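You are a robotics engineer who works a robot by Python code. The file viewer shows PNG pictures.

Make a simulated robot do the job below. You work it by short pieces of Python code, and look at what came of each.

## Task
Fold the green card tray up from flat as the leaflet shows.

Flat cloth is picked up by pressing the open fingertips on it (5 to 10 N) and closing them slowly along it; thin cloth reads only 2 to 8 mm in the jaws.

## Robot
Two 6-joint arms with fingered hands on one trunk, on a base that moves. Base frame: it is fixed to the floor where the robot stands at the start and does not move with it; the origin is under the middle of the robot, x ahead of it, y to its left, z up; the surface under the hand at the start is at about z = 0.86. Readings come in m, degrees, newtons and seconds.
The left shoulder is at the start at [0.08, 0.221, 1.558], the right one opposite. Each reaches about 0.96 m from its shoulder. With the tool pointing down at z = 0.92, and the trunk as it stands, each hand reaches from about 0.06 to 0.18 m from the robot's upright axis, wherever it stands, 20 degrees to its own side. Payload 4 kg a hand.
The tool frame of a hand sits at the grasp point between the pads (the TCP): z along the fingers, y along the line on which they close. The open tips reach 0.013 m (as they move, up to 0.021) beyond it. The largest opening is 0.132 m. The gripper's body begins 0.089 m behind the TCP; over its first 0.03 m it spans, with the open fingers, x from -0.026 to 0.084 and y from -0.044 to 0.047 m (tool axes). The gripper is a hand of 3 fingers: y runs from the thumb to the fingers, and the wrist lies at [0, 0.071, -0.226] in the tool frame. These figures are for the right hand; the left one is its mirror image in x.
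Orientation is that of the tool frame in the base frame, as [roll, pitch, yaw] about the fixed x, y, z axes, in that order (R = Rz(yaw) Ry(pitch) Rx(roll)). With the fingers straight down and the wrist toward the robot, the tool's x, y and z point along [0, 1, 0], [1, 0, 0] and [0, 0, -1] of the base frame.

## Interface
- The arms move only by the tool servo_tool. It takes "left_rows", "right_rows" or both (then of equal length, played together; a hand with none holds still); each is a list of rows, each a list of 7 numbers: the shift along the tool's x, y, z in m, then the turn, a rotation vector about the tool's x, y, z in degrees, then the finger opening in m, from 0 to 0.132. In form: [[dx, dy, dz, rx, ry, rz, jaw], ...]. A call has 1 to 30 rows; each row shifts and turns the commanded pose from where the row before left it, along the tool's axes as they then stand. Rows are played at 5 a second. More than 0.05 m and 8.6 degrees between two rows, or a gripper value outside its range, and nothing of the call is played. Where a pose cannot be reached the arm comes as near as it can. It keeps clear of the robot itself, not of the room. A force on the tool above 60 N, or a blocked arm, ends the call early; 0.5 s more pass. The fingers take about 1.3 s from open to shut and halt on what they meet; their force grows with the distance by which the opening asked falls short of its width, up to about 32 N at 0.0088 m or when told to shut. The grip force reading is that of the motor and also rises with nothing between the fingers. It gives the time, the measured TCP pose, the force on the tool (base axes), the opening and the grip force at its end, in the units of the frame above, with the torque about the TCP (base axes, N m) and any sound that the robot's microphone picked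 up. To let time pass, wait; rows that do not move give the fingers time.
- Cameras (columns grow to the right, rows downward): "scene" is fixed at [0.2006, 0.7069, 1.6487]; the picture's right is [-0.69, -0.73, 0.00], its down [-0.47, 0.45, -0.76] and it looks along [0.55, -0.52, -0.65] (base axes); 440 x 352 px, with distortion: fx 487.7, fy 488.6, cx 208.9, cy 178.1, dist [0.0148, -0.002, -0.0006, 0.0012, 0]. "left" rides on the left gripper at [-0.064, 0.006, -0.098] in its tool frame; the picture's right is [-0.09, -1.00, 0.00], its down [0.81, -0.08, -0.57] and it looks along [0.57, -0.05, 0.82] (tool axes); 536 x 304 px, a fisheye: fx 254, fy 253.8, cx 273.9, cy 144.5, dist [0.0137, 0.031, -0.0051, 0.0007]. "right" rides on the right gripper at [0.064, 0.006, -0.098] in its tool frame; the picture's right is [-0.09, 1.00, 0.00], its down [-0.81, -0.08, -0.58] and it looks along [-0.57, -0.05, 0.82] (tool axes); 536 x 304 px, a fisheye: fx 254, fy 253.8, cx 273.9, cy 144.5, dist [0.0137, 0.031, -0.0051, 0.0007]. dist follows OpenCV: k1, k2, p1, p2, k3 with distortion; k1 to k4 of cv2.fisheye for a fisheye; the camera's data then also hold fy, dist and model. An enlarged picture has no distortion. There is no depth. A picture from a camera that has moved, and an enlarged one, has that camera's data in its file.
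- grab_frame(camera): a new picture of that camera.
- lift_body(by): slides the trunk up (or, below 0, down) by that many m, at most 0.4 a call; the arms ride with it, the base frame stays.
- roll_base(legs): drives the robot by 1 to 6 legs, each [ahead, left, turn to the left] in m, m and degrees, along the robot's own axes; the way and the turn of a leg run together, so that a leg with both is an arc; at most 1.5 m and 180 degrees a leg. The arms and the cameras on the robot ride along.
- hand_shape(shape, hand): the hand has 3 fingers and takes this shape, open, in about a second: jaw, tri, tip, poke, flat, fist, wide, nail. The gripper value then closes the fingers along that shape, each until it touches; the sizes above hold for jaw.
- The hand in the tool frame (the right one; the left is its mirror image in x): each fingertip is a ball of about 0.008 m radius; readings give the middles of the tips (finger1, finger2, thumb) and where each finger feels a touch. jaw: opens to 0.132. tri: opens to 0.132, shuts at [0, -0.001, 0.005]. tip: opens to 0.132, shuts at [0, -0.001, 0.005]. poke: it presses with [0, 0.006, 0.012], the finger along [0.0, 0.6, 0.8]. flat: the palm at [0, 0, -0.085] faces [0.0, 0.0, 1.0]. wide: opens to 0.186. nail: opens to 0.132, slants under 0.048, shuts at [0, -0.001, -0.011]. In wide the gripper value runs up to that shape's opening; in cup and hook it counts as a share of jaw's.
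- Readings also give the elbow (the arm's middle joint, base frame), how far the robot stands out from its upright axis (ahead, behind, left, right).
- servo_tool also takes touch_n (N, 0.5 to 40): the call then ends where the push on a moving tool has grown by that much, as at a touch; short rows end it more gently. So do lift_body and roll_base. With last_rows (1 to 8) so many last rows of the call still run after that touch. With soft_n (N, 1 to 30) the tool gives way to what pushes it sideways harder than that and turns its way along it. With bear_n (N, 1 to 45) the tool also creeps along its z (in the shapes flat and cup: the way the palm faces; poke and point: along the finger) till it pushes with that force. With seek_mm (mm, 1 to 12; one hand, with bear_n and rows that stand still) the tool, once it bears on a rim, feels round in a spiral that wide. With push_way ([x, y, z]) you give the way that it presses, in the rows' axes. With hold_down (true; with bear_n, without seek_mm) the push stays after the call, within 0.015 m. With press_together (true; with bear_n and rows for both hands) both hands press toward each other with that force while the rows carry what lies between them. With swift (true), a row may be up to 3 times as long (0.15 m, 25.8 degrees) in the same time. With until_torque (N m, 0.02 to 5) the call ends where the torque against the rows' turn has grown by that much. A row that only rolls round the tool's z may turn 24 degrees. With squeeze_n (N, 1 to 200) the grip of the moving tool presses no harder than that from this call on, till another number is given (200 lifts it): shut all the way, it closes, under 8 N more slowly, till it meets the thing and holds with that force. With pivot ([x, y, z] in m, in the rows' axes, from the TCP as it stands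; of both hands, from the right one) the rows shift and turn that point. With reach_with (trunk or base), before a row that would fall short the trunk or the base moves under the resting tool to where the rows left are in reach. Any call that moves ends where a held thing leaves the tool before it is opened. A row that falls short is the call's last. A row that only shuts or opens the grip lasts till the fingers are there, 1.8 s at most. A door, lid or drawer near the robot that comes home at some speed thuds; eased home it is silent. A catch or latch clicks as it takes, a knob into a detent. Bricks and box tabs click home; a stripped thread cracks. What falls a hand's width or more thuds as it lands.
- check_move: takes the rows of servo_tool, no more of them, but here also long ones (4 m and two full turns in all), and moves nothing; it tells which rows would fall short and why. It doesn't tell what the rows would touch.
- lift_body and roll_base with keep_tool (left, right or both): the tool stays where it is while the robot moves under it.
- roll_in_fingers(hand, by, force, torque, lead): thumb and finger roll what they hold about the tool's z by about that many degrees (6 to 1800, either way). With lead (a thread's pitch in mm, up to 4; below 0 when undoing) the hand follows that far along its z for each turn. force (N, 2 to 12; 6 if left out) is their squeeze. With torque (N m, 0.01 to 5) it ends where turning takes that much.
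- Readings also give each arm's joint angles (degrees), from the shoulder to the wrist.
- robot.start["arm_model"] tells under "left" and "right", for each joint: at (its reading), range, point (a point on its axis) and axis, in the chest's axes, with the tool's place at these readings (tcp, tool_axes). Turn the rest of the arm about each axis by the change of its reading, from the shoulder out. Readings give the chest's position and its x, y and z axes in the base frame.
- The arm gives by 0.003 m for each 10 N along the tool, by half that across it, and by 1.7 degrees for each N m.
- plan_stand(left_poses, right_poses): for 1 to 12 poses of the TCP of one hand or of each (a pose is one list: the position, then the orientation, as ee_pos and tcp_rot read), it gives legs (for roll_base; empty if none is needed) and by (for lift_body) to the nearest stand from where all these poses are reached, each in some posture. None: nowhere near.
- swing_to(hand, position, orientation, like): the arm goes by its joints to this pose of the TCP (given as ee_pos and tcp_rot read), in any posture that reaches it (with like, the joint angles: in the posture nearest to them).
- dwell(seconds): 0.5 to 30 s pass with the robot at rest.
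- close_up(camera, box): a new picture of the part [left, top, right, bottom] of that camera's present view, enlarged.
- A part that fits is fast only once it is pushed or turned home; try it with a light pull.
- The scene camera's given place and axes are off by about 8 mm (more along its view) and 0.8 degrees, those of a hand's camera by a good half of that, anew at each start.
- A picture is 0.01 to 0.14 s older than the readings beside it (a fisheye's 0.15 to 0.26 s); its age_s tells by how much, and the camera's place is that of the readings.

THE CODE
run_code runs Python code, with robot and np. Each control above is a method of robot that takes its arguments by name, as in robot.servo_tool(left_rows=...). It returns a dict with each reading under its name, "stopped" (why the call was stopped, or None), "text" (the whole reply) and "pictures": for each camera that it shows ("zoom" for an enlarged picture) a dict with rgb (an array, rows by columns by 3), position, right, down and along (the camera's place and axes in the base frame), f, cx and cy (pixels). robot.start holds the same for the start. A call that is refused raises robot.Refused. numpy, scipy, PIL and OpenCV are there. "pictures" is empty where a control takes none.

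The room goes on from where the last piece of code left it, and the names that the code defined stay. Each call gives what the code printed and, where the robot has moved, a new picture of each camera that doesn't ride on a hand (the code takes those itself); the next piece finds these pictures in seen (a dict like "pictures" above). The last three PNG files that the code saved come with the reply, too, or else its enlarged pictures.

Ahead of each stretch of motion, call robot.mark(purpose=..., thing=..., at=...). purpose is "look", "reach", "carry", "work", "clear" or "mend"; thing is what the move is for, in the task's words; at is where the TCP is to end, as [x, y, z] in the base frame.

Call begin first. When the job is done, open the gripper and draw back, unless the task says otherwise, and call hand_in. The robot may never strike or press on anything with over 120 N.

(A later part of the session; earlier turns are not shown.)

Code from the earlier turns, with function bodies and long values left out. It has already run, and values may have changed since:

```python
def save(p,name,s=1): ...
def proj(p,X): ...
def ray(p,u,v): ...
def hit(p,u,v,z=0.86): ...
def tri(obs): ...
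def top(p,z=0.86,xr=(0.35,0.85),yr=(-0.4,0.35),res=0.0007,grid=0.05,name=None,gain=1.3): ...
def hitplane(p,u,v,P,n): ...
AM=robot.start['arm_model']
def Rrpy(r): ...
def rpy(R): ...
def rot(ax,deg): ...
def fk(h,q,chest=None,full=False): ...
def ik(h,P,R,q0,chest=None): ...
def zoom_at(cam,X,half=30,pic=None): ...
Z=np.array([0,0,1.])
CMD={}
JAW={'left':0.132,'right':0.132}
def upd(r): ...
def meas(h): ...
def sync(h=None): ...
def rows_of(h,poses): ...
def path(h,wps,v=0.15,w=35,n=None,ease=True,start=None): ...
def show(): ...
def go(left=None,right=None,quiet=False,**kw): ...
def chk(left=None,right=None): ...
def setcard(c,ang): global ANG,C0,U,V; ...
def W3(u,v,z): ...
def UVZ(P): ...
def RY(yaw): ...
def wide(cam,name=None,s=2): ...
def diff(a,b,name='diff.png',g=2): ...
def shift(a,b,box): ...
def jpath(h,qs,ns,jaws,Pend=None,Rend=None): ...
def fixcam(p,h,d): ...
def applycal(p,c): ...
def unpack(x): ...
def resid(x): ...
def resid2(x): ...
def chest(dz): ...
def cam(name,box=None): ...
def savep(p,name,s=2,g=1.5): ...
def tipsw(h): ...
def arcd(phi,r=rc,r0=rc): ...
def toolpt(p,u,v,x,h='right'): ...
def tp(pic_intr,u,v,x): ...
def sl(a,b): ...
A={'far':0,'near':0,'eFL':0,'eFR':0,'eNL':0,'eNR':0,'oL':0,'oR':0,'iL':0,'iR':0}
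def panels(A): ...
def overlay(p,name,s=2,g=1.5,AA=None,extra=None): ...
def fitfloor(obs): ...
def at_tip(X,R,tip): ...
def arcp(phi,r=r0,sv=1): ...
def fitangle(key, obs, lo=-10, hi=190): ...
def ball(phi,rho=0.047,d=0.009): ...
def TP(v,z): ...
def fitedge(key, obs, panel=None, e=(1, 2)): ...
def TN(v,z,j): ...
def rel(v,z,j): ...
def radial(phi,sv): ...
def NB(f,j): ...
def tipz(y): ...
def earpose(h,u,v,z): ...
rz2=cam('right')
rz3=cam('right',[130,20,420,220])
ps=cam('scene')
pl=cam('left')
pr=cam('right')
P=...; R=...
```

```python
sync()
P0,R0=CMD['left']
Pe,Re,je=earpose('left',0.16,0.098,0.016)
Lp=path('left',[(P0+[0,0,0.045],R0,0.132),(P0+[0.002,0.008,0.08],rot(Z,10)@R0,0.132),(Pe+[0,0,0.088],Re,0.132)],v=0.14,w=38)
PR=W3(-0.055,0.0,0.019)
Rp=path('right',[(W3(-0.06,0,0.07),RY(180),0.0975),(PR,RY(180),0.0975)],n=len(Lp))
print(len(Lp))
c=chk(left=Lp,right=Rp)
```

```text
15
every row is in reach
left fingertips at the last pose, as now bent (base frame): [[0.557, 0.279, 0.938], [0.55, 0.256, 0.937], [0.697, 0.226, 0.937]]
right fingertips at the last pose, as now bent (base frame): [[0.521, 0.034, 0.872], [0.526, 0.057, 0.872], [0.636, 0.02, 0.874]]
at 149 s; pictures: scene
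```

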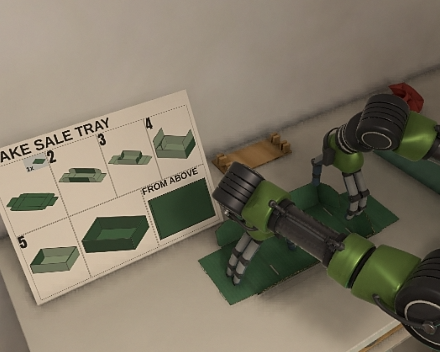

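```python
robot.mark(purpose="reach",thing="left ears of the green card tray",at=(Pe+[0,0,0.088]).tolist())
go(left=Lp,right=Rp)
r=robot.hand_shape(shape='wide',hand='left');upd(r);JAW['left']=0.186;show()
robot.mark(purpose="work",thing="floor of the green card tray (hold it down)",at=W3(-0.055,0,0.013).tolist())
go(right=[(CMD['right'][0],CMD['right'][1],0.0975)]*4,bear_n=20,hold_down=True)
print(tipsw('left'),tipsw('right'))
ps=cam('scene');pl=cam('left');pr=cam('right')
overlay(ps,'a.png',s=2);overlay(pl,'b.png',s=2);overlay(pr,'c.png',s=2)
```

```text
left [0.6238 0.2471 0.9402] [ 179.2    1.5 -106.2] F [-0.3, 0.3, 0.1] M [-0.01, -0.01, 0.0] w 0.1319 g 0.0 q [4.7, 16.1, 0.0, 93.4, 12.6, -72.0, 158.7] err [ -3.8  -0.7 -13.4]
right [0.5782 0.0332 0.8776] [-179.9    0.  -102.6] F [0.0, 0.6, 0.3] M [-0.03, 0.02, 0.0] w 0.0981 g 0.0 q [-32.3, 19.4, 0.0, 77.8, -29.2, -69.0, -131.3] err [-0.9  1.  -1.4]
t 153.3 stopped None {"left joints allow a turn about the tool's z of": [90.0, -10.0], "right joints allow a turn about the tool's z of": [110.0, -30.0]} chest [0.0032, 0.0023, 1.4408]
left [0.624  0.2471 0.9401] [ 179.2    1.5 -106.2] F [0.9, -0.9, -0.3] M [0.01, 0.0, 0.0] w 0.1855 g 0.1 q [4.7, 16.2, 0.0, 93.4, 12.6, -72.0, 158.7] err [ -3.6  -0.7 -13.5]
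right [0.5786 0.0333 0.8778] [-179.9    0.  -102.6] F [0.6, 0.4, 0.4] M [0.01, -0.01, 0.02] w 0.0981 g 0.1 q [-32.3, 19.4, 0.0, 77.8, -29.2, -69.0, -131.3] err [-0.5  1.1 -1.2]
t 154.2 stopped None {} chest [0.0033, 0.0024, 1.4408]
left [0.6233 0.2474 0.9405] [ 179.3    1.5 -106.2] F [-1.0, -0.3, -0.1] M [-0.04, -0.02, 0.01] w 0.1828 g 0.0 q [4.7, 16.3, 0.0, 93.0, 12.6, -71.8, 158.6] err [ -4.3  -0.4 -13.1]
right [0.5809 0.0337 0.8752] [ 179.7    0.  -102.5] F [-1.5, -2.9, 20.9] M [0.01, 0.48, 0.08] w 0.0975 g 0.1 q [-31.9, 20.1, 0.0, 76.2, -28.7, -68.3, -131.4] err [0. 0. 0.]
t 155.6 stopped None {'left_mean force': [0.11, 0.14, 0.25], 'right_mean force': [-0.23, -2.09, 14.25], 'right_still pressing with': 20, 'right_touch': [[0.0119, 0.0617, 0.013], [-0.0117, 0.062, 0.013], [0.0014, -0.0646, 0.0127]], "right joints allow a turn about the tool's z of": [310.0, -30.0]} chest [0.001, 0.0011, 1.4412]
[array([ 0.1824, -0.1039,  0.0942]), array([ 0.1592, -0.1061,  0.094 ]), array([0.1581, 0.0955, 0.0918])] [array([-0.0657, -0.0575,  0.0107]), array([-0.0412, -0.0569,  0.0108]), array([-0.0527,  0.0591,  0.011 ])]
at 156 s; pictures: scene, a.png, b.png, c.png
```

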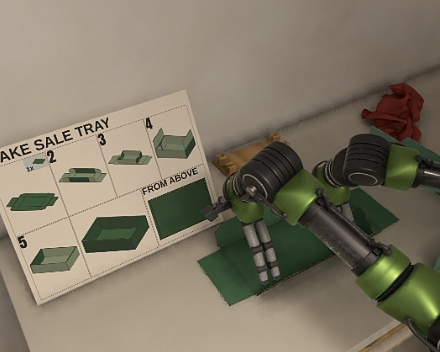

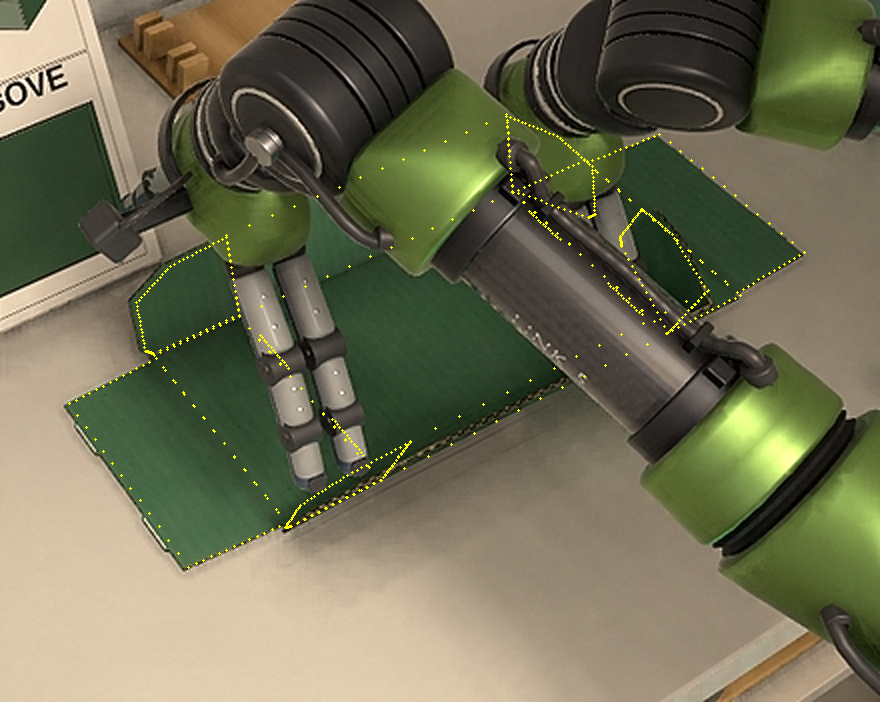

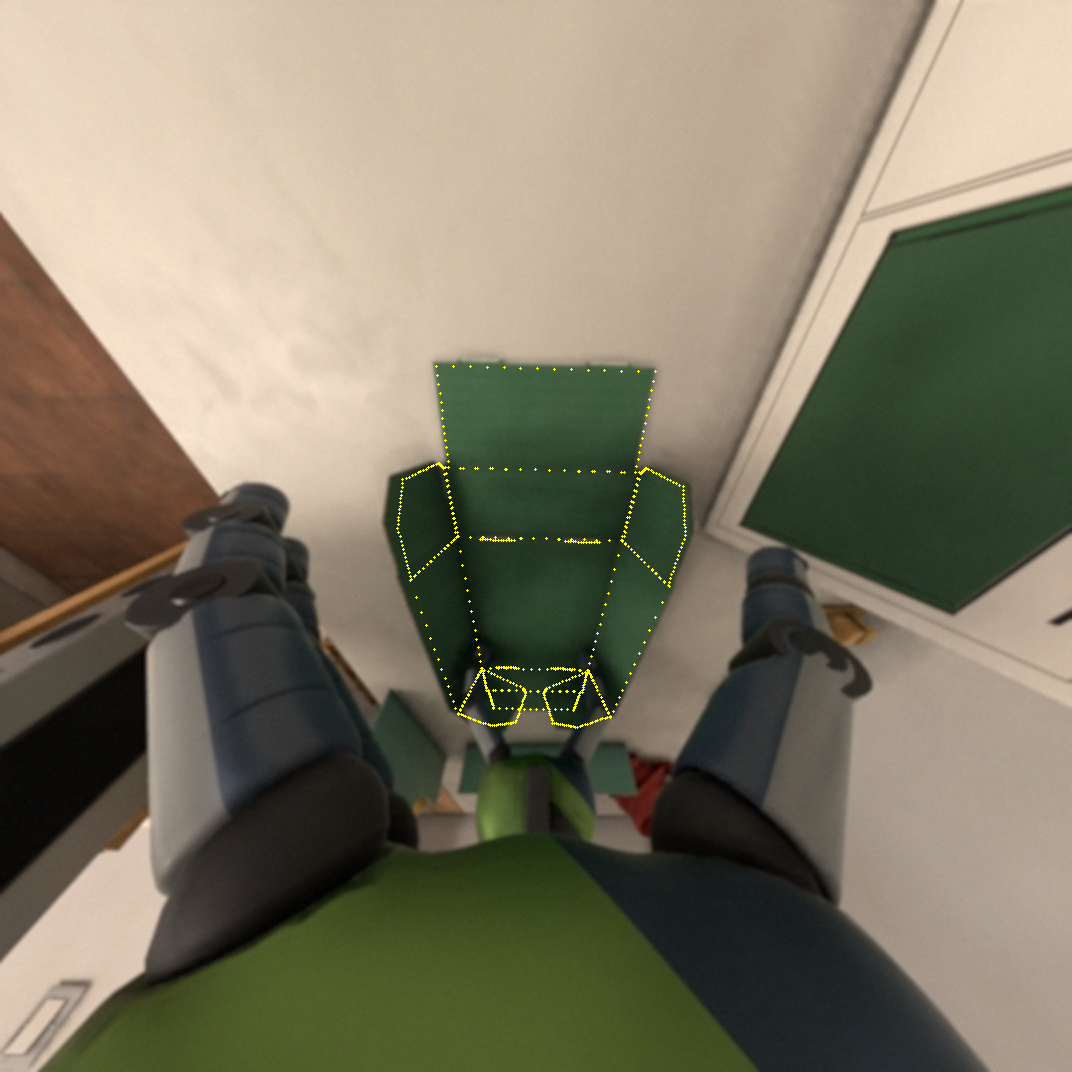

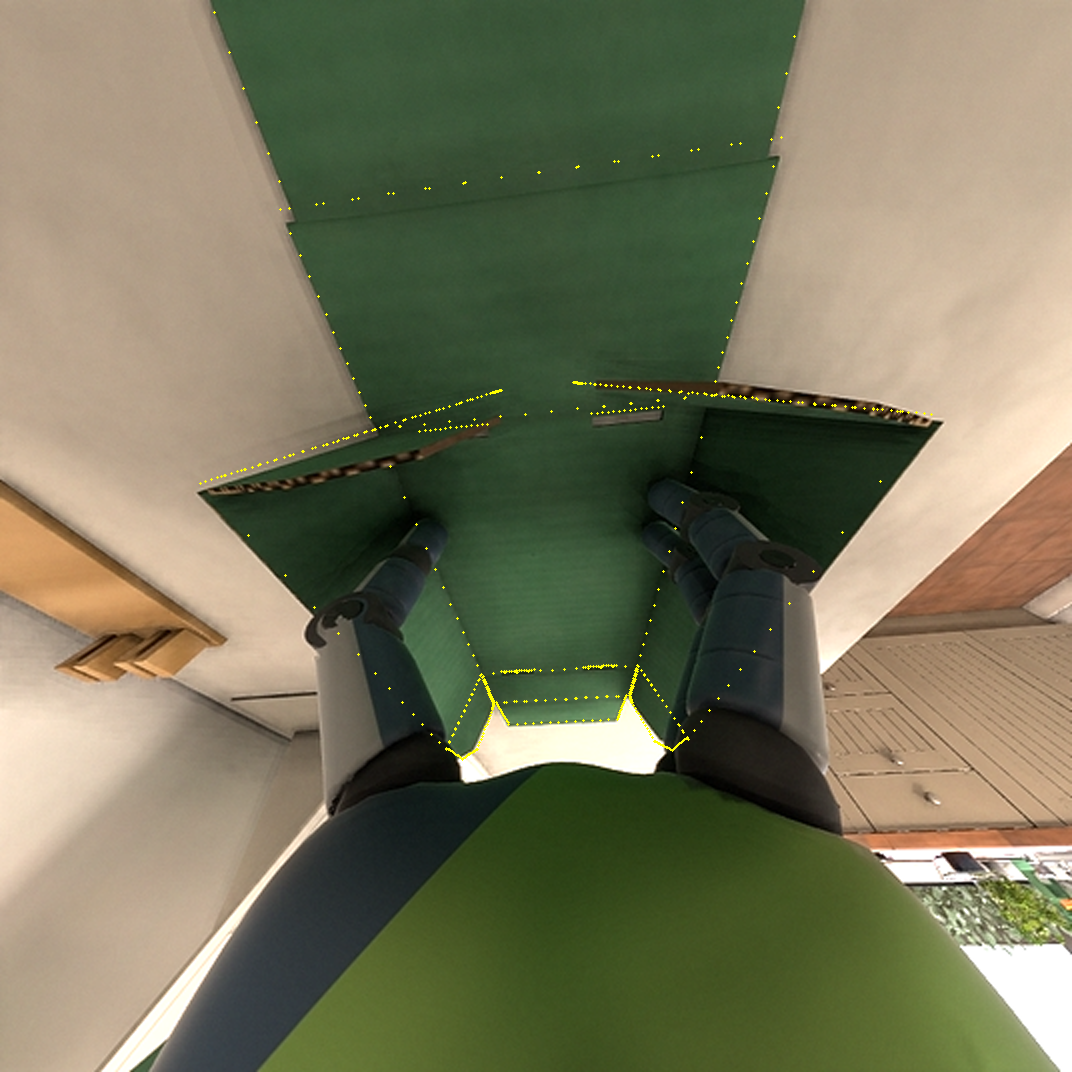

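```python
sync('left')
pz=cam('left',[175,60,375,230])
overlay(pz,'a.png',s=2,g=2)
print(pz['rgb'].shape)
```

```text
(536, 536, 3)
at 156 s; pictures: a.png
```

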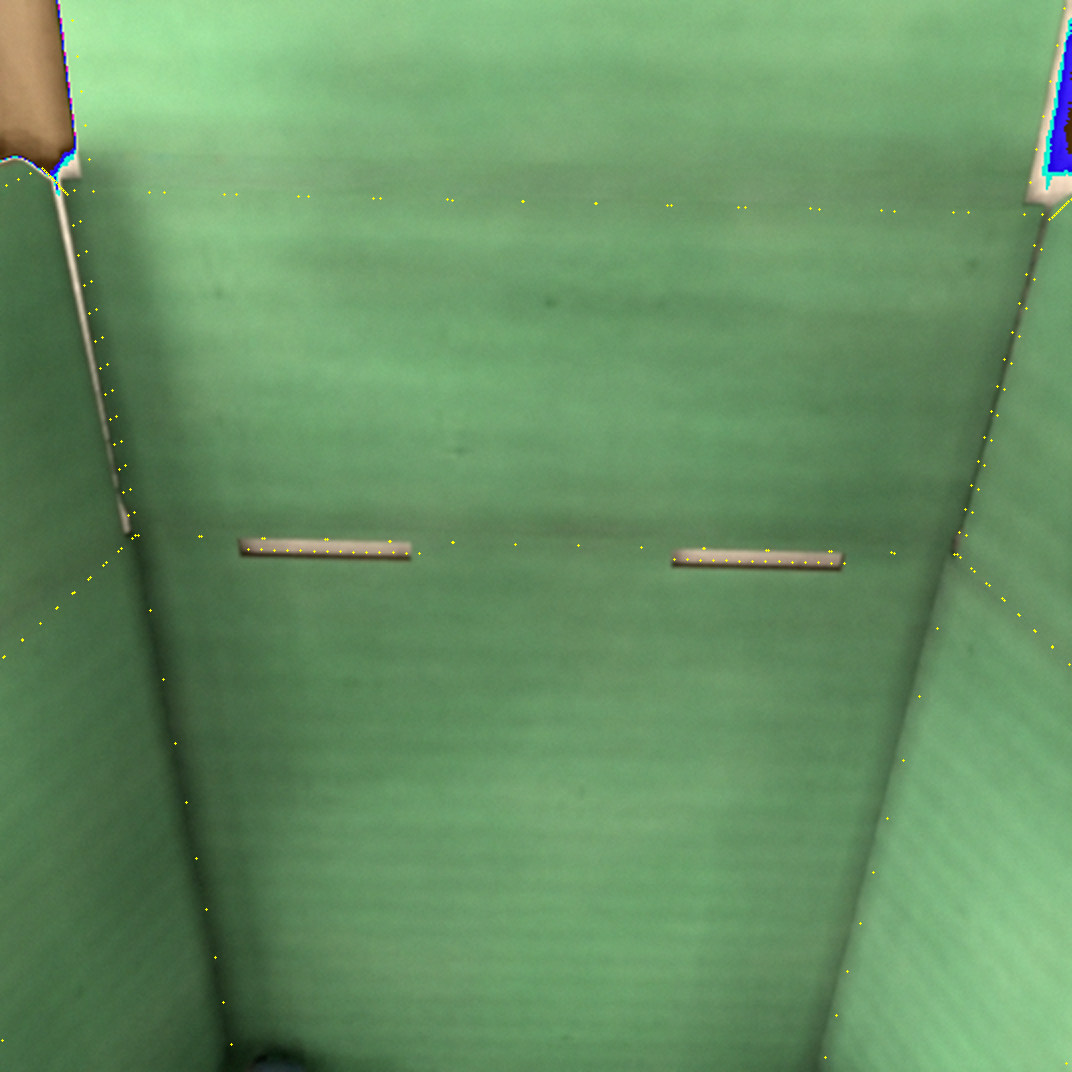

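```python
A.update(far=68,near=66,eFR=87,eNR=80)
w0=earpose('left',0.162,0.1015,0.05);w1=earpose('left',0.162,0.1015,0.016)
L1=path('left',[w0,w1],v=0.09)
L2=[earpose('left',u,v,0.016) for u,v in[(0.161,0.095),(0.16,0.087),(0.158,0.079),(0.156,0.071),(0.153,0.063),(0.15,0.055)]]+[earpose('left',0.149,0.0575,0.016)]*2
c=chk(left=L1+L2)
if 'every row' in c['text']:
    robot.mark(purpose="work",thing="left ears of the green card tray",at=L2[-1][0].tolist())
    go(left=L1+L2)
    print(tipsw('left'),tipsw('right'))
    ps=cam('scene');pl=cam('left');pr=cam('right')
    overlay(ps,'a.png',s=2);overlay(pl,'b.png',s=2);overlay(pr,'c.png',s=2)
```

```text
every row is in reach
left fingertips at the last pose, as now bent (base frame): [[0.535, 0.28, 0.894], [0.526, 0.257, 0.895], [0.722, 0.205, 0.895]]
left [0.6261 0.2358 0.8821] [-1.800e+02 -1.000e-01 -1.086e+02] F [-0.3, 1.6, 1.1] M [-0.02, 0.07, -0.03] w 0.1655 g 4.9 q [4.5, 15.4, 0.0, 84.2, 16.6, -62.8, 154.2] err [ 0.6 -1.2  1.6]
right [0.5808 0.0342 0.8755] [ 179.9    0.2 -102.5] F [-2.5, -2.4, 18.6] M [0.03, 0.38, 0.14] w 0.0934 g 0.7 q [-32.0, 20.0, 0.0, 76.4, -28.9, -68.2, -131.4] err [-0.1  0.5  0.3]
t 159.2 stopped None {'left_touch': [None, [0.0141, 0.0748, -0.0298], [0.0024, -0.0682, -0.0307]], 'right_still pressing with': 20, 'right_touch': [[0.0119, 0.061, 0.0132], [-0.0105, 0.061, 0.0132], [0.0008, -0.0594, 0.0133]], "left joints allow a turn about the tool's z of": [110.0, -10.0]} chest [0.0008, 0.0013, 1.4411]
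[array([ 0.1754, -0.081 ,  0.0241]), array([ 0.1506, -0.0913,  0.0278]), array([0.1442, 0.09  , 0.0285])] [array([-0.0645, -0.0557,  0.0108]), array([-0.0408, -0.0562,  0.0113]), array([-0.0536,  0.0554,  0.0112])]
at 159 s; pictures: scene, a.png, b.png, c.png
```

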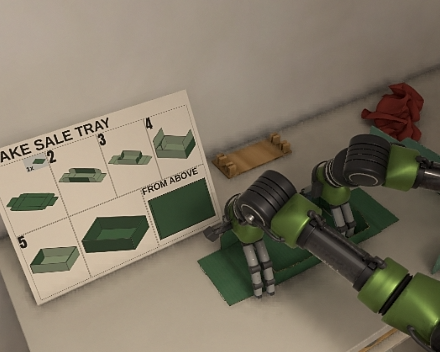

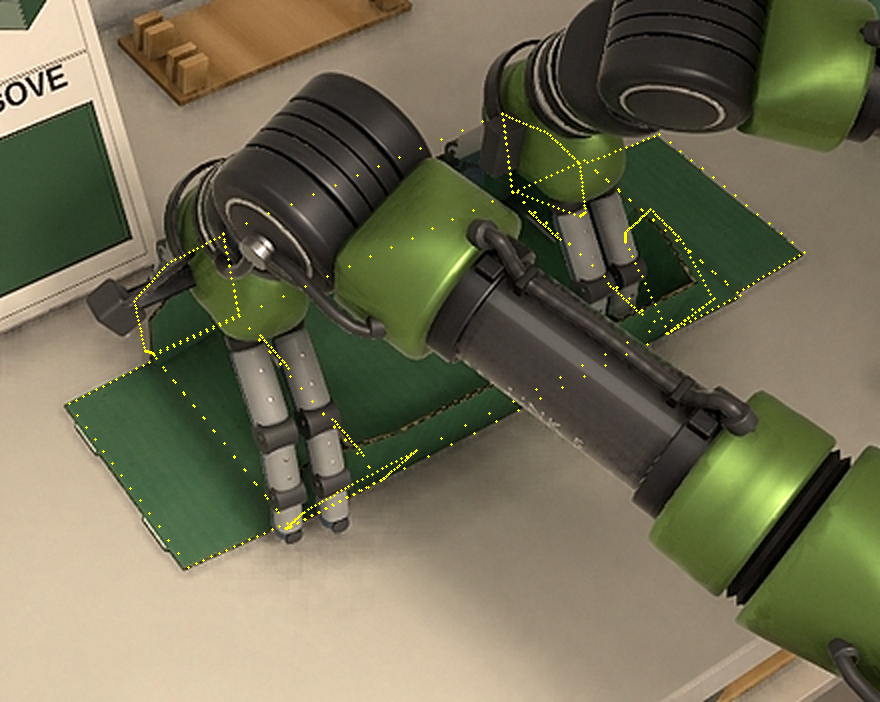

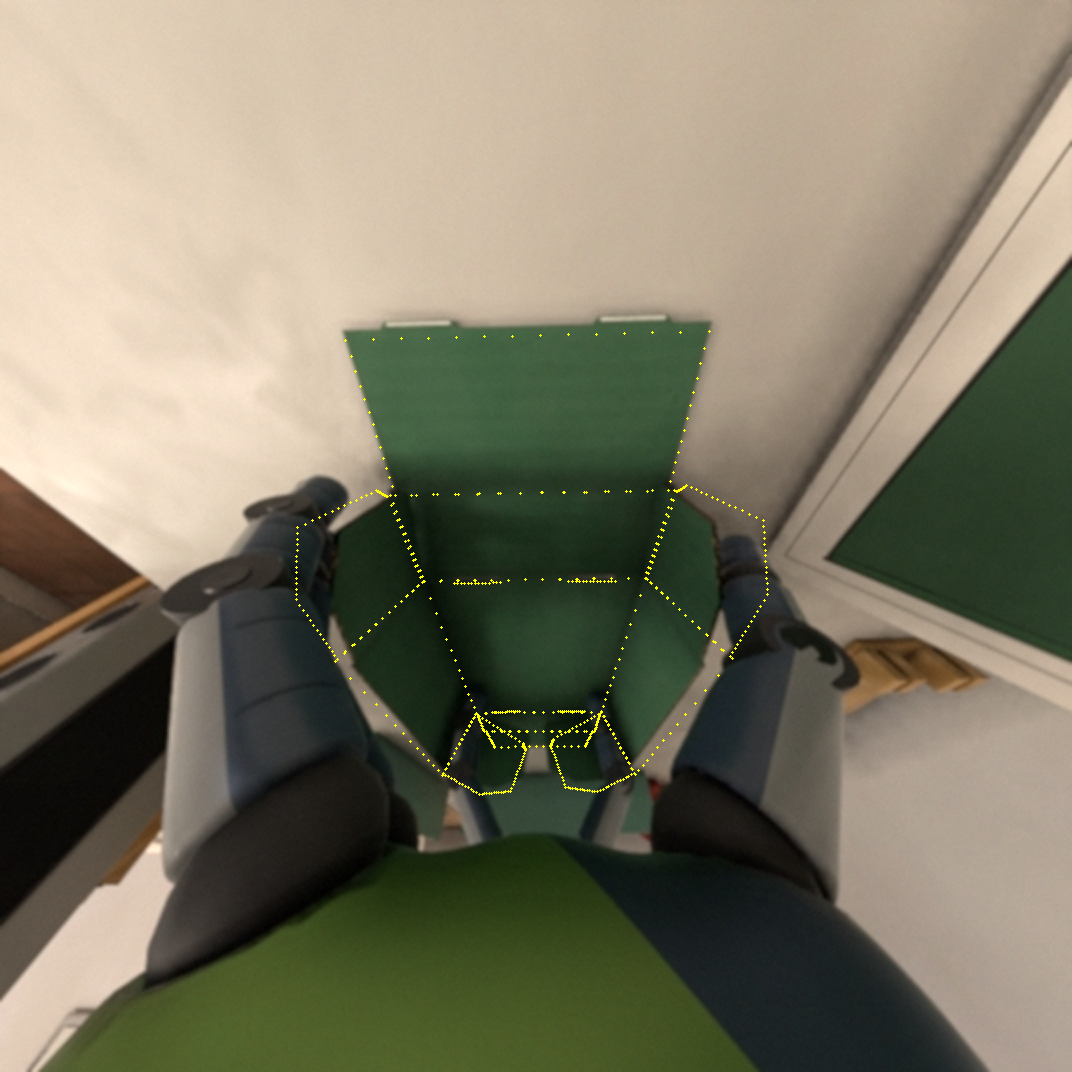

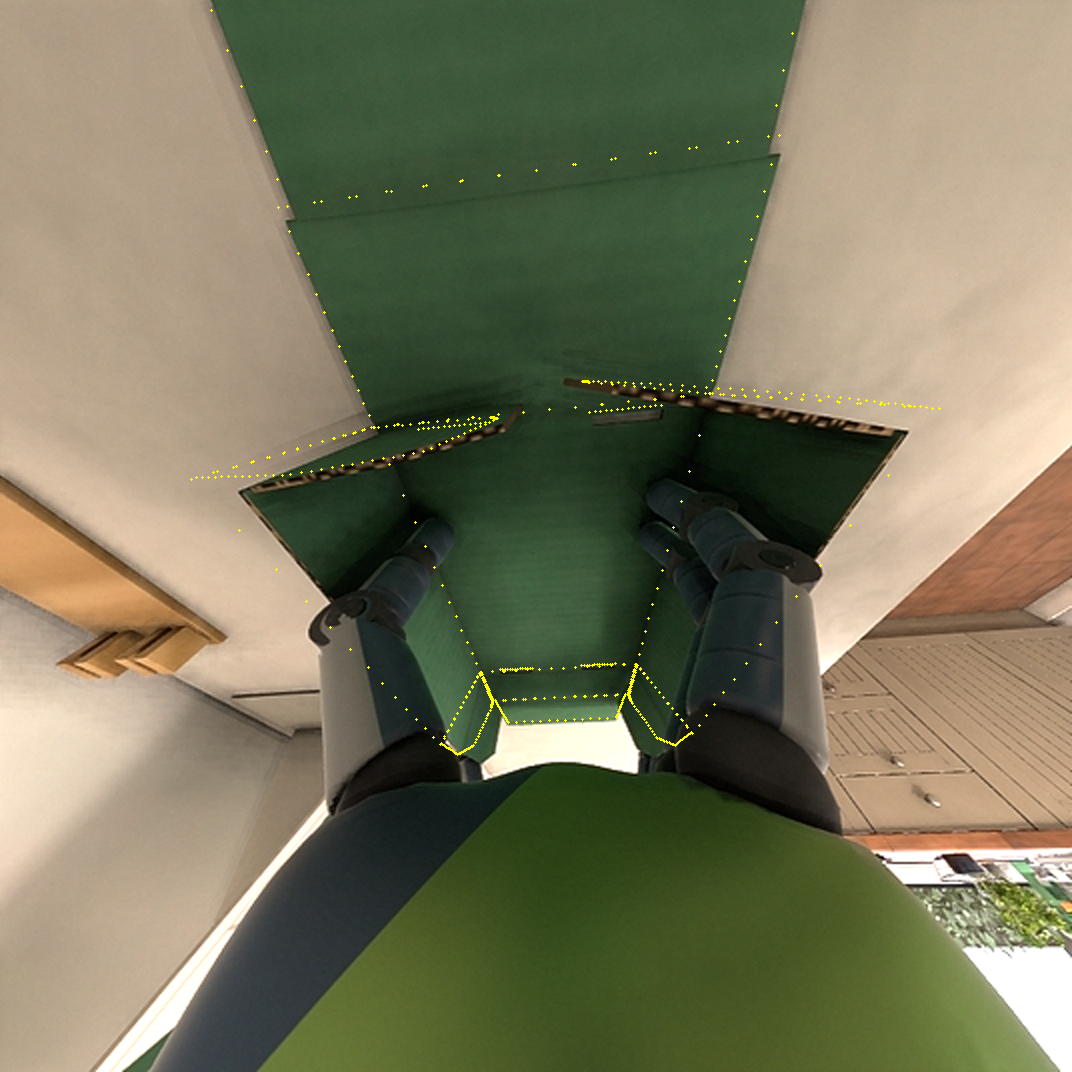

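```python
r=robot.grab_frame(camera='left');print(r['text'][:1500])
pl=cam('left',[140,30,410,270]);overlay(pl,'a.png',s=2,g=1.8)
```

```text
taken
at 159 s; pictures: a.png
```

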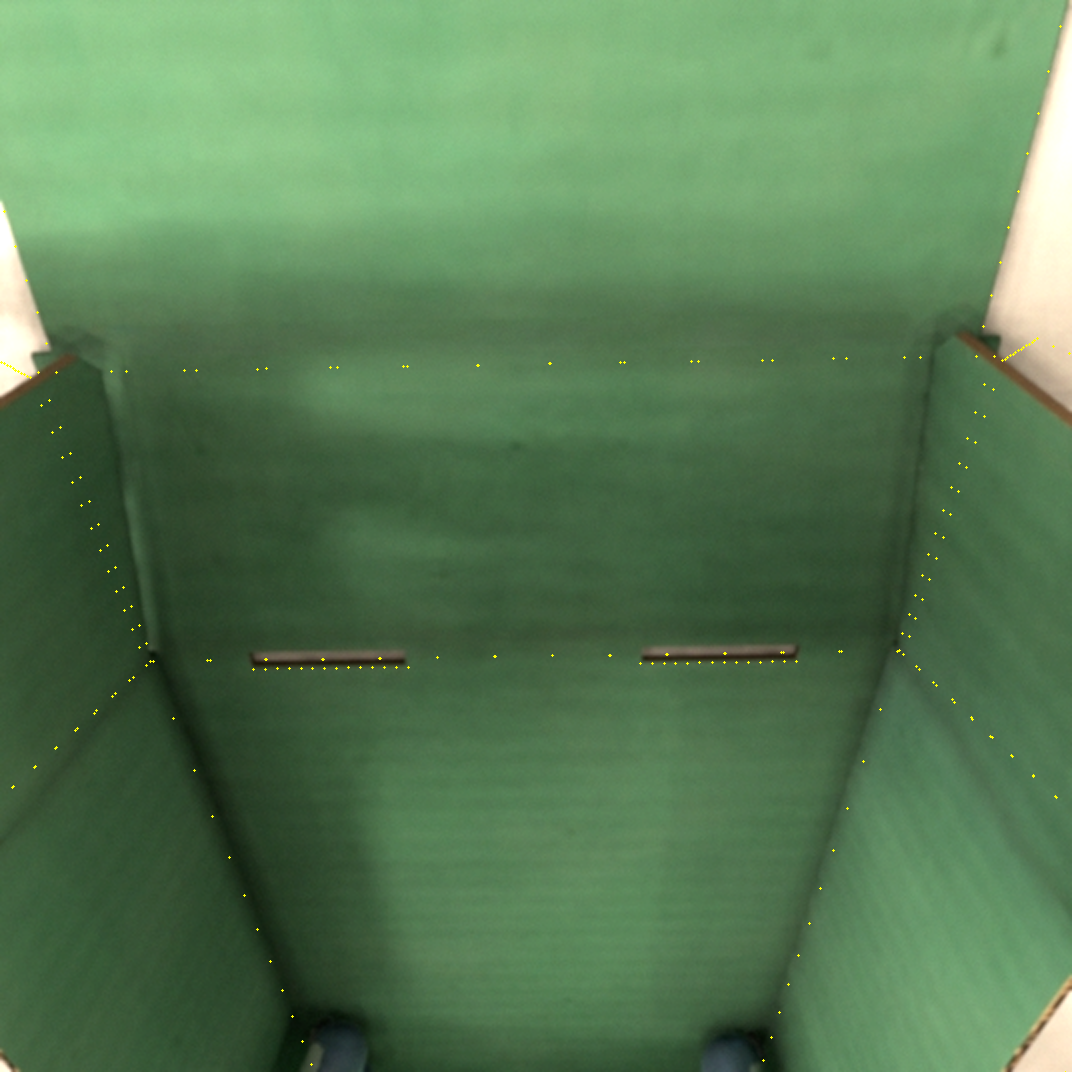

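```python
P,R=CMD['left']
L2=[(P,R,j) for j in(0.158,0.145,0.132,0.119,0.106,0.093,0.093)]
go(left=L2,squeeze_n=200)
print(tipsw('left'),tipsw('right'))
ps=cam('scene');pl=cam('left');pr=cam('right')
overlay(ps,'a.png',s=2);overlay(pl,'b.png',s=2)
```

```text
left [0.6287 0.2366 0.8814] [-1.800e+02 -1.000e-01 -1.085e+02] F [-1.1, 0.5, 2.2] M [0.02, -0.01, -0.03] w 0.1593 g 5.1 q [4.5, 15.6, 0.0, 83.6, 16.6, -62.4, 154.1] err [ 3.2 -0.4  0.9]
right [0.5808 0.0342 0.8755] [ 179.9    0.2 -102.5] F [-2.8, -2.2, 19.4] M [0.04, 0.36, 0.12] w 0.0943 g 0.3 q [-32.0, 20.0, 0.0, 76.4, -28.9, -68.2, -131.4] err [-0.1  0.5  0.3]
t 161.7 stopped None {'left_mean force': [0.11, 0.43, 1.19], 'left_touch': [None, [0.0138, 0.0701, -0.0318], [0.0033, -0.0648, -0.0332]], 'right_mean force': [-2.35, -2.42, 19.17], 'right_still pressing with': 20, 'right_touch': [[0.0119, 0.0613, 0.0129], [-0.0114, 0.0613, 0.013], [0.0012, -0.0606, 0.0127]], "left joints allow a turn about the tool's z of": [110.0, -10.0]} chest [0.0008, 0.0013, 1.4411]
[array([ 0.1756, -0.0745,  0.021 ]), array([ 0.1518, -0.0844,  0.0242]), array([0.1468, 0.0887, 0.0248])] [array([-0.0645, -0.0557,  0.0108]), array([-0.0408, -0.0562,  0.0113]), array([-0.0536,  0.0554,  0.0112])]
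at 162 s; pictures: scene, a.png, b.png
```

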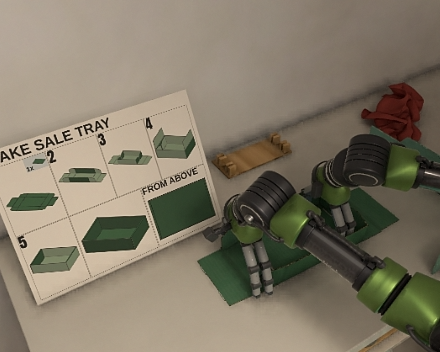

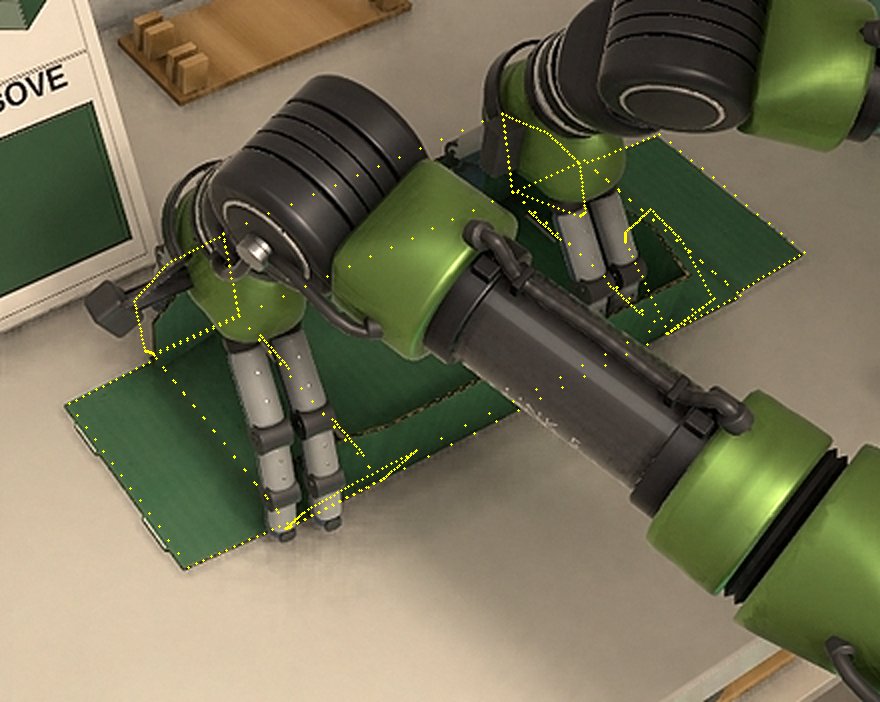

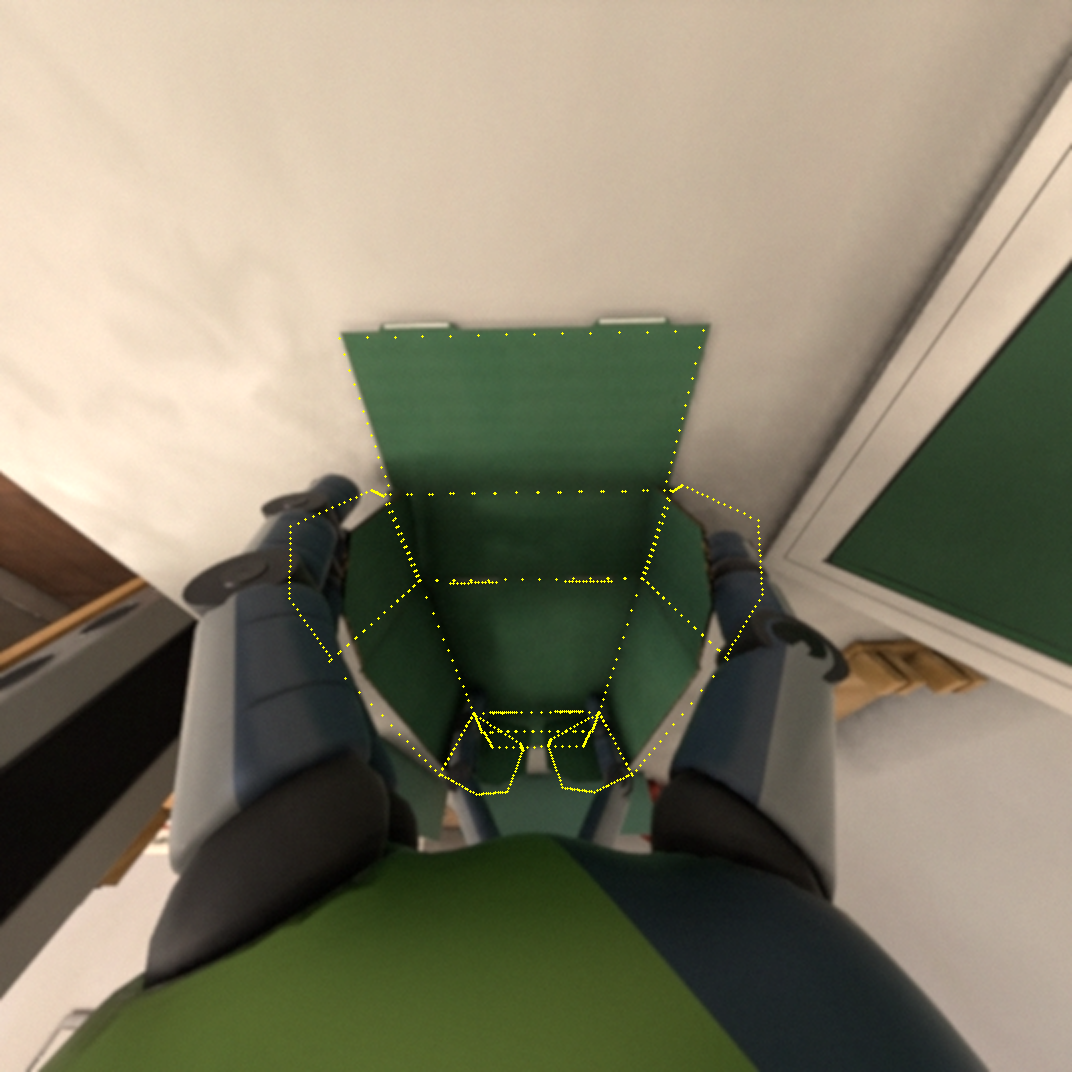

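```python
P,R=CMD['left']
P2=P+Z*0.020+U*0.002
L2=[(P+Z*0.008,R,0.168),(P+Z*0.016,R,0.170),(P2,R,0.170)]+[(P2-Z*dz,R,j) for j,dz in((0.155,0),(0.14,0),(0.125,0.001),(0.11,0.003),(0.095,0.005))]
robot.mark(purpose="work",thing="left ears of the green card tray",at=L2[-1][0].tolist())
go(left=L2)
print(tipsw('left'),tipsw('right'))
ps=cam('scene');pl=cam('left');pr=cam('right')
overlay(ps,'a.png',s=2);overlay(pl,'b.png',s=2)
```

```text
left [0.6266 0.2369 0.8962] [-179.9    0.  -108.5] F [-0.1, -0.2, 0.0] M [0.02, -0.03, 0.0] w 0.058 g 2.2 q [4.8, 15.7, 0.0, 86.0, 16.3, -64.8, 154.7] err [ 0.7 -2.   0.7]
right [0.5808 0.0342 0.8755] [ 179.9    0.2 -102.5] F [-3.0, -2.9, 19.1] M [0.06, 0.37, 0.14] w 0.0944 g 1.1 q [-32.0, 20.0, 0.0, 76.4, -28.9, -68.2, -131.4] err [-0.1  0.5  0.3]
t 164.6 stopped None {'left_touch': [None, [0.0169, 0.0331, 0.0039], [0.006, -0.0321, 0.0033]], 'right_still pressing with': 20, 'right_touch': [[0.0119, 0.0612, 0.0136], [-0.0103, 0.0608, 0.0135], [0.0007, -0.0604, 0.013]], "left joints allow a turn about the tool's z of": [100.0, -10.0]} chest [0.001, 0.0013, 1.4411]
[array([ 0.1715, -0.0341,  0.0307]), array([ 0.1471, -0.0379,  0.032 ]), array([0.1515, 0.0385, 0.0324])] [array([-0.0645, -0.0557,  0.0108]), array([-0.0408, -0.0562,  0.0113]), array([-0.0536,  0.0554,  0.0112])]
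at 165 s; pictures: scene, a.png, b.png
```

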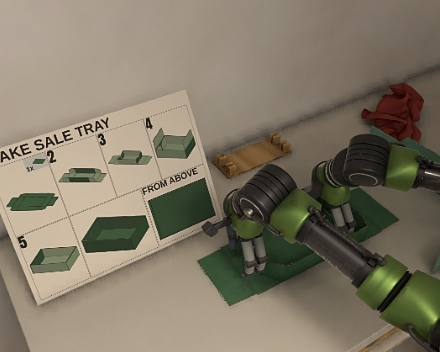

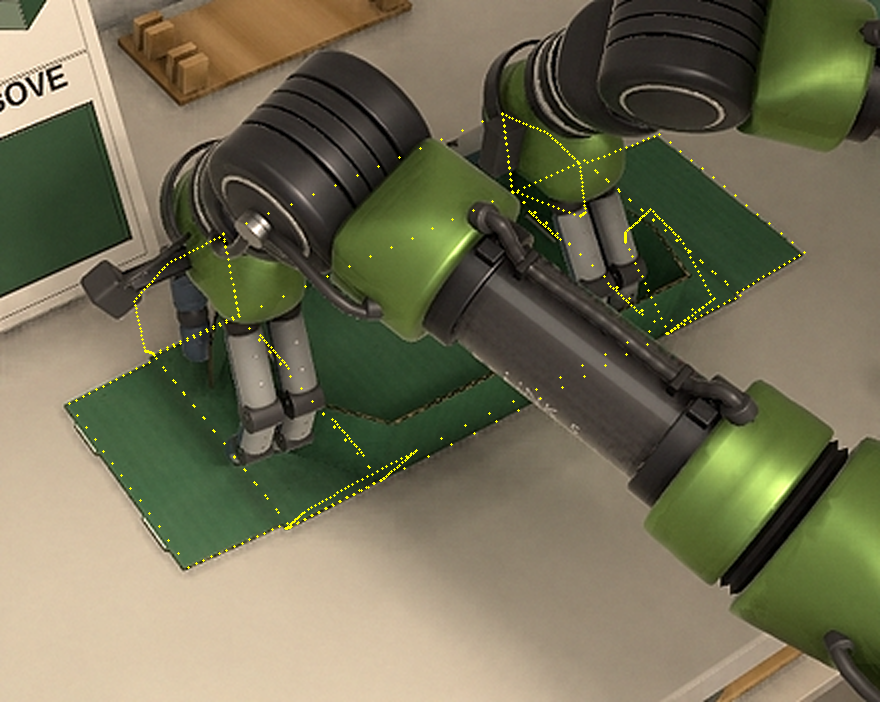

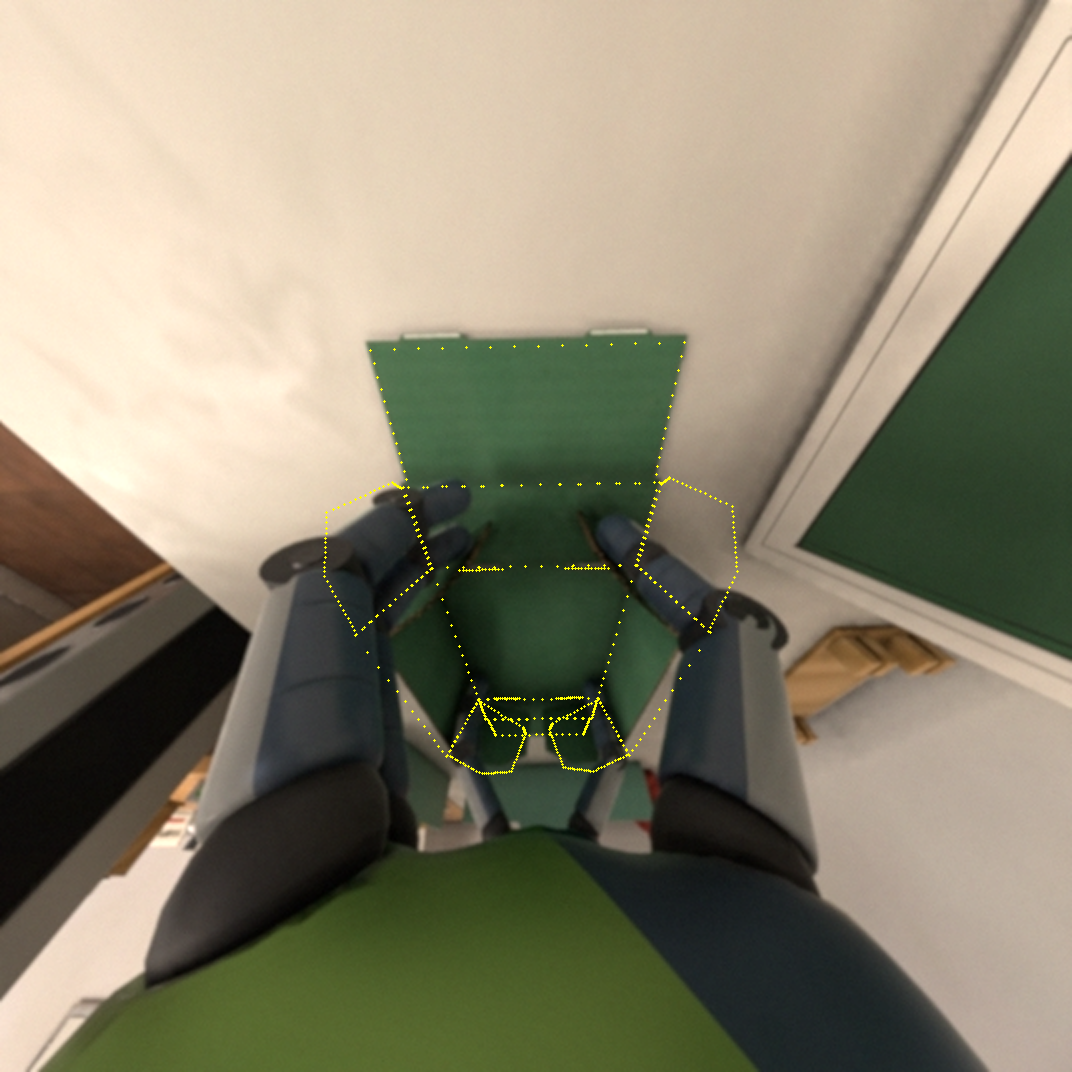

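```python
L3=[earpose('left',u,v,z) for u,v,z in[(0.145,0.0565,0.032),(0.137,0.0575,0.032),(0.127,0.0575,0.033),(0.117,0.0575,0.034),(0.107,0.0575,0.035),(0.097,0.0575,0.036),(0.088,0.0575,0.036),(0.081,0.0575,0.036),(0.077,0.0575,0.036),(0.076,0.0575,0.036)]]
print([round(x[2],4) for x in L3])
L3=[(p,r,L3[1][2]) for p,r,j in L3]
c=chk(left=L3)
if 'every row' in c['text']:
    robot.mark(purpose="work",thing="left ears of the green card tray",at=L3[-1][0].tolist())
    go(left=L3)
    print(tipsw('left'),tipsw('right'))
    ps=cam('scene');pl=cam('left');pr=cam('right')
    overlay(ps,'a.png',s=2);overlay(pl,'b.png',s=2);overlay(pr,'c.png',s=2)
```

```text
[0.0954, 0.0974, 0.0974, 0.0974, 0.0974, 0.0974, 0.0974, 0.0974, 0.0974, 0.0974]
every row is in reach
left fingertips at the last pose, as now bent (base frame): [[0.581, 0.188, 0.897], [0.572, 0.166, 0.897], [0.645, 0.154, 0.898]]
left [0.6096 0.1645 0.901 ] [-179.9    0.  -108.5] F [0.0, 0.3, -0.3] M [-0.02, 0.01, -0.02] w 0.0927 g 1.6 q [-4.1, 13.1, 0.0, 90.6, 10.2, -64.6, 164.5] err [ 0.  -1.2  0.5]
right [0.5812 0.0342 0.8755] [ 179.9    0.2 -102.5] F [-0.8, -2.8, 19.9] M [0.07, 0.41, 0.09] w 0.095 g 0.8 q [-32.0, 20.1, 0.0, 76.3, -28.8, -68.2, -131.3] err [0.3 0.5 0.3]
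t 167.4 stopped None {'left_touch': [None, [0.0159, 0.0592, 0.0077], [0.0053, -0.0579, 0.0142]], 'right_still pressing with': 20, 'right_touch': [[0.0131, 0.0613, 0.0124], [-0.0114, 0.0606, 0.0135], [0.0006, -0.0614, 0.0128]], "left joints allow a turn about the tool's z of": [100.0, 0.0]} chest [0.0012, 0.0011, 1.4411]
[array([ 0.0982, -0.0499,  0.035 ]), array([ 0.0746, -0.0519,  0.0343]), array([0.0743, 0.0537, 0.0359])] [array([-0.0648, -0.057 ,  0.0103]), array([-0.0407, -0.0558,  0.0113]), array([-0.0525,  0.0561,  0.0109])]
at 168 s; pictures: scene, a.png, b.png, c.png
```

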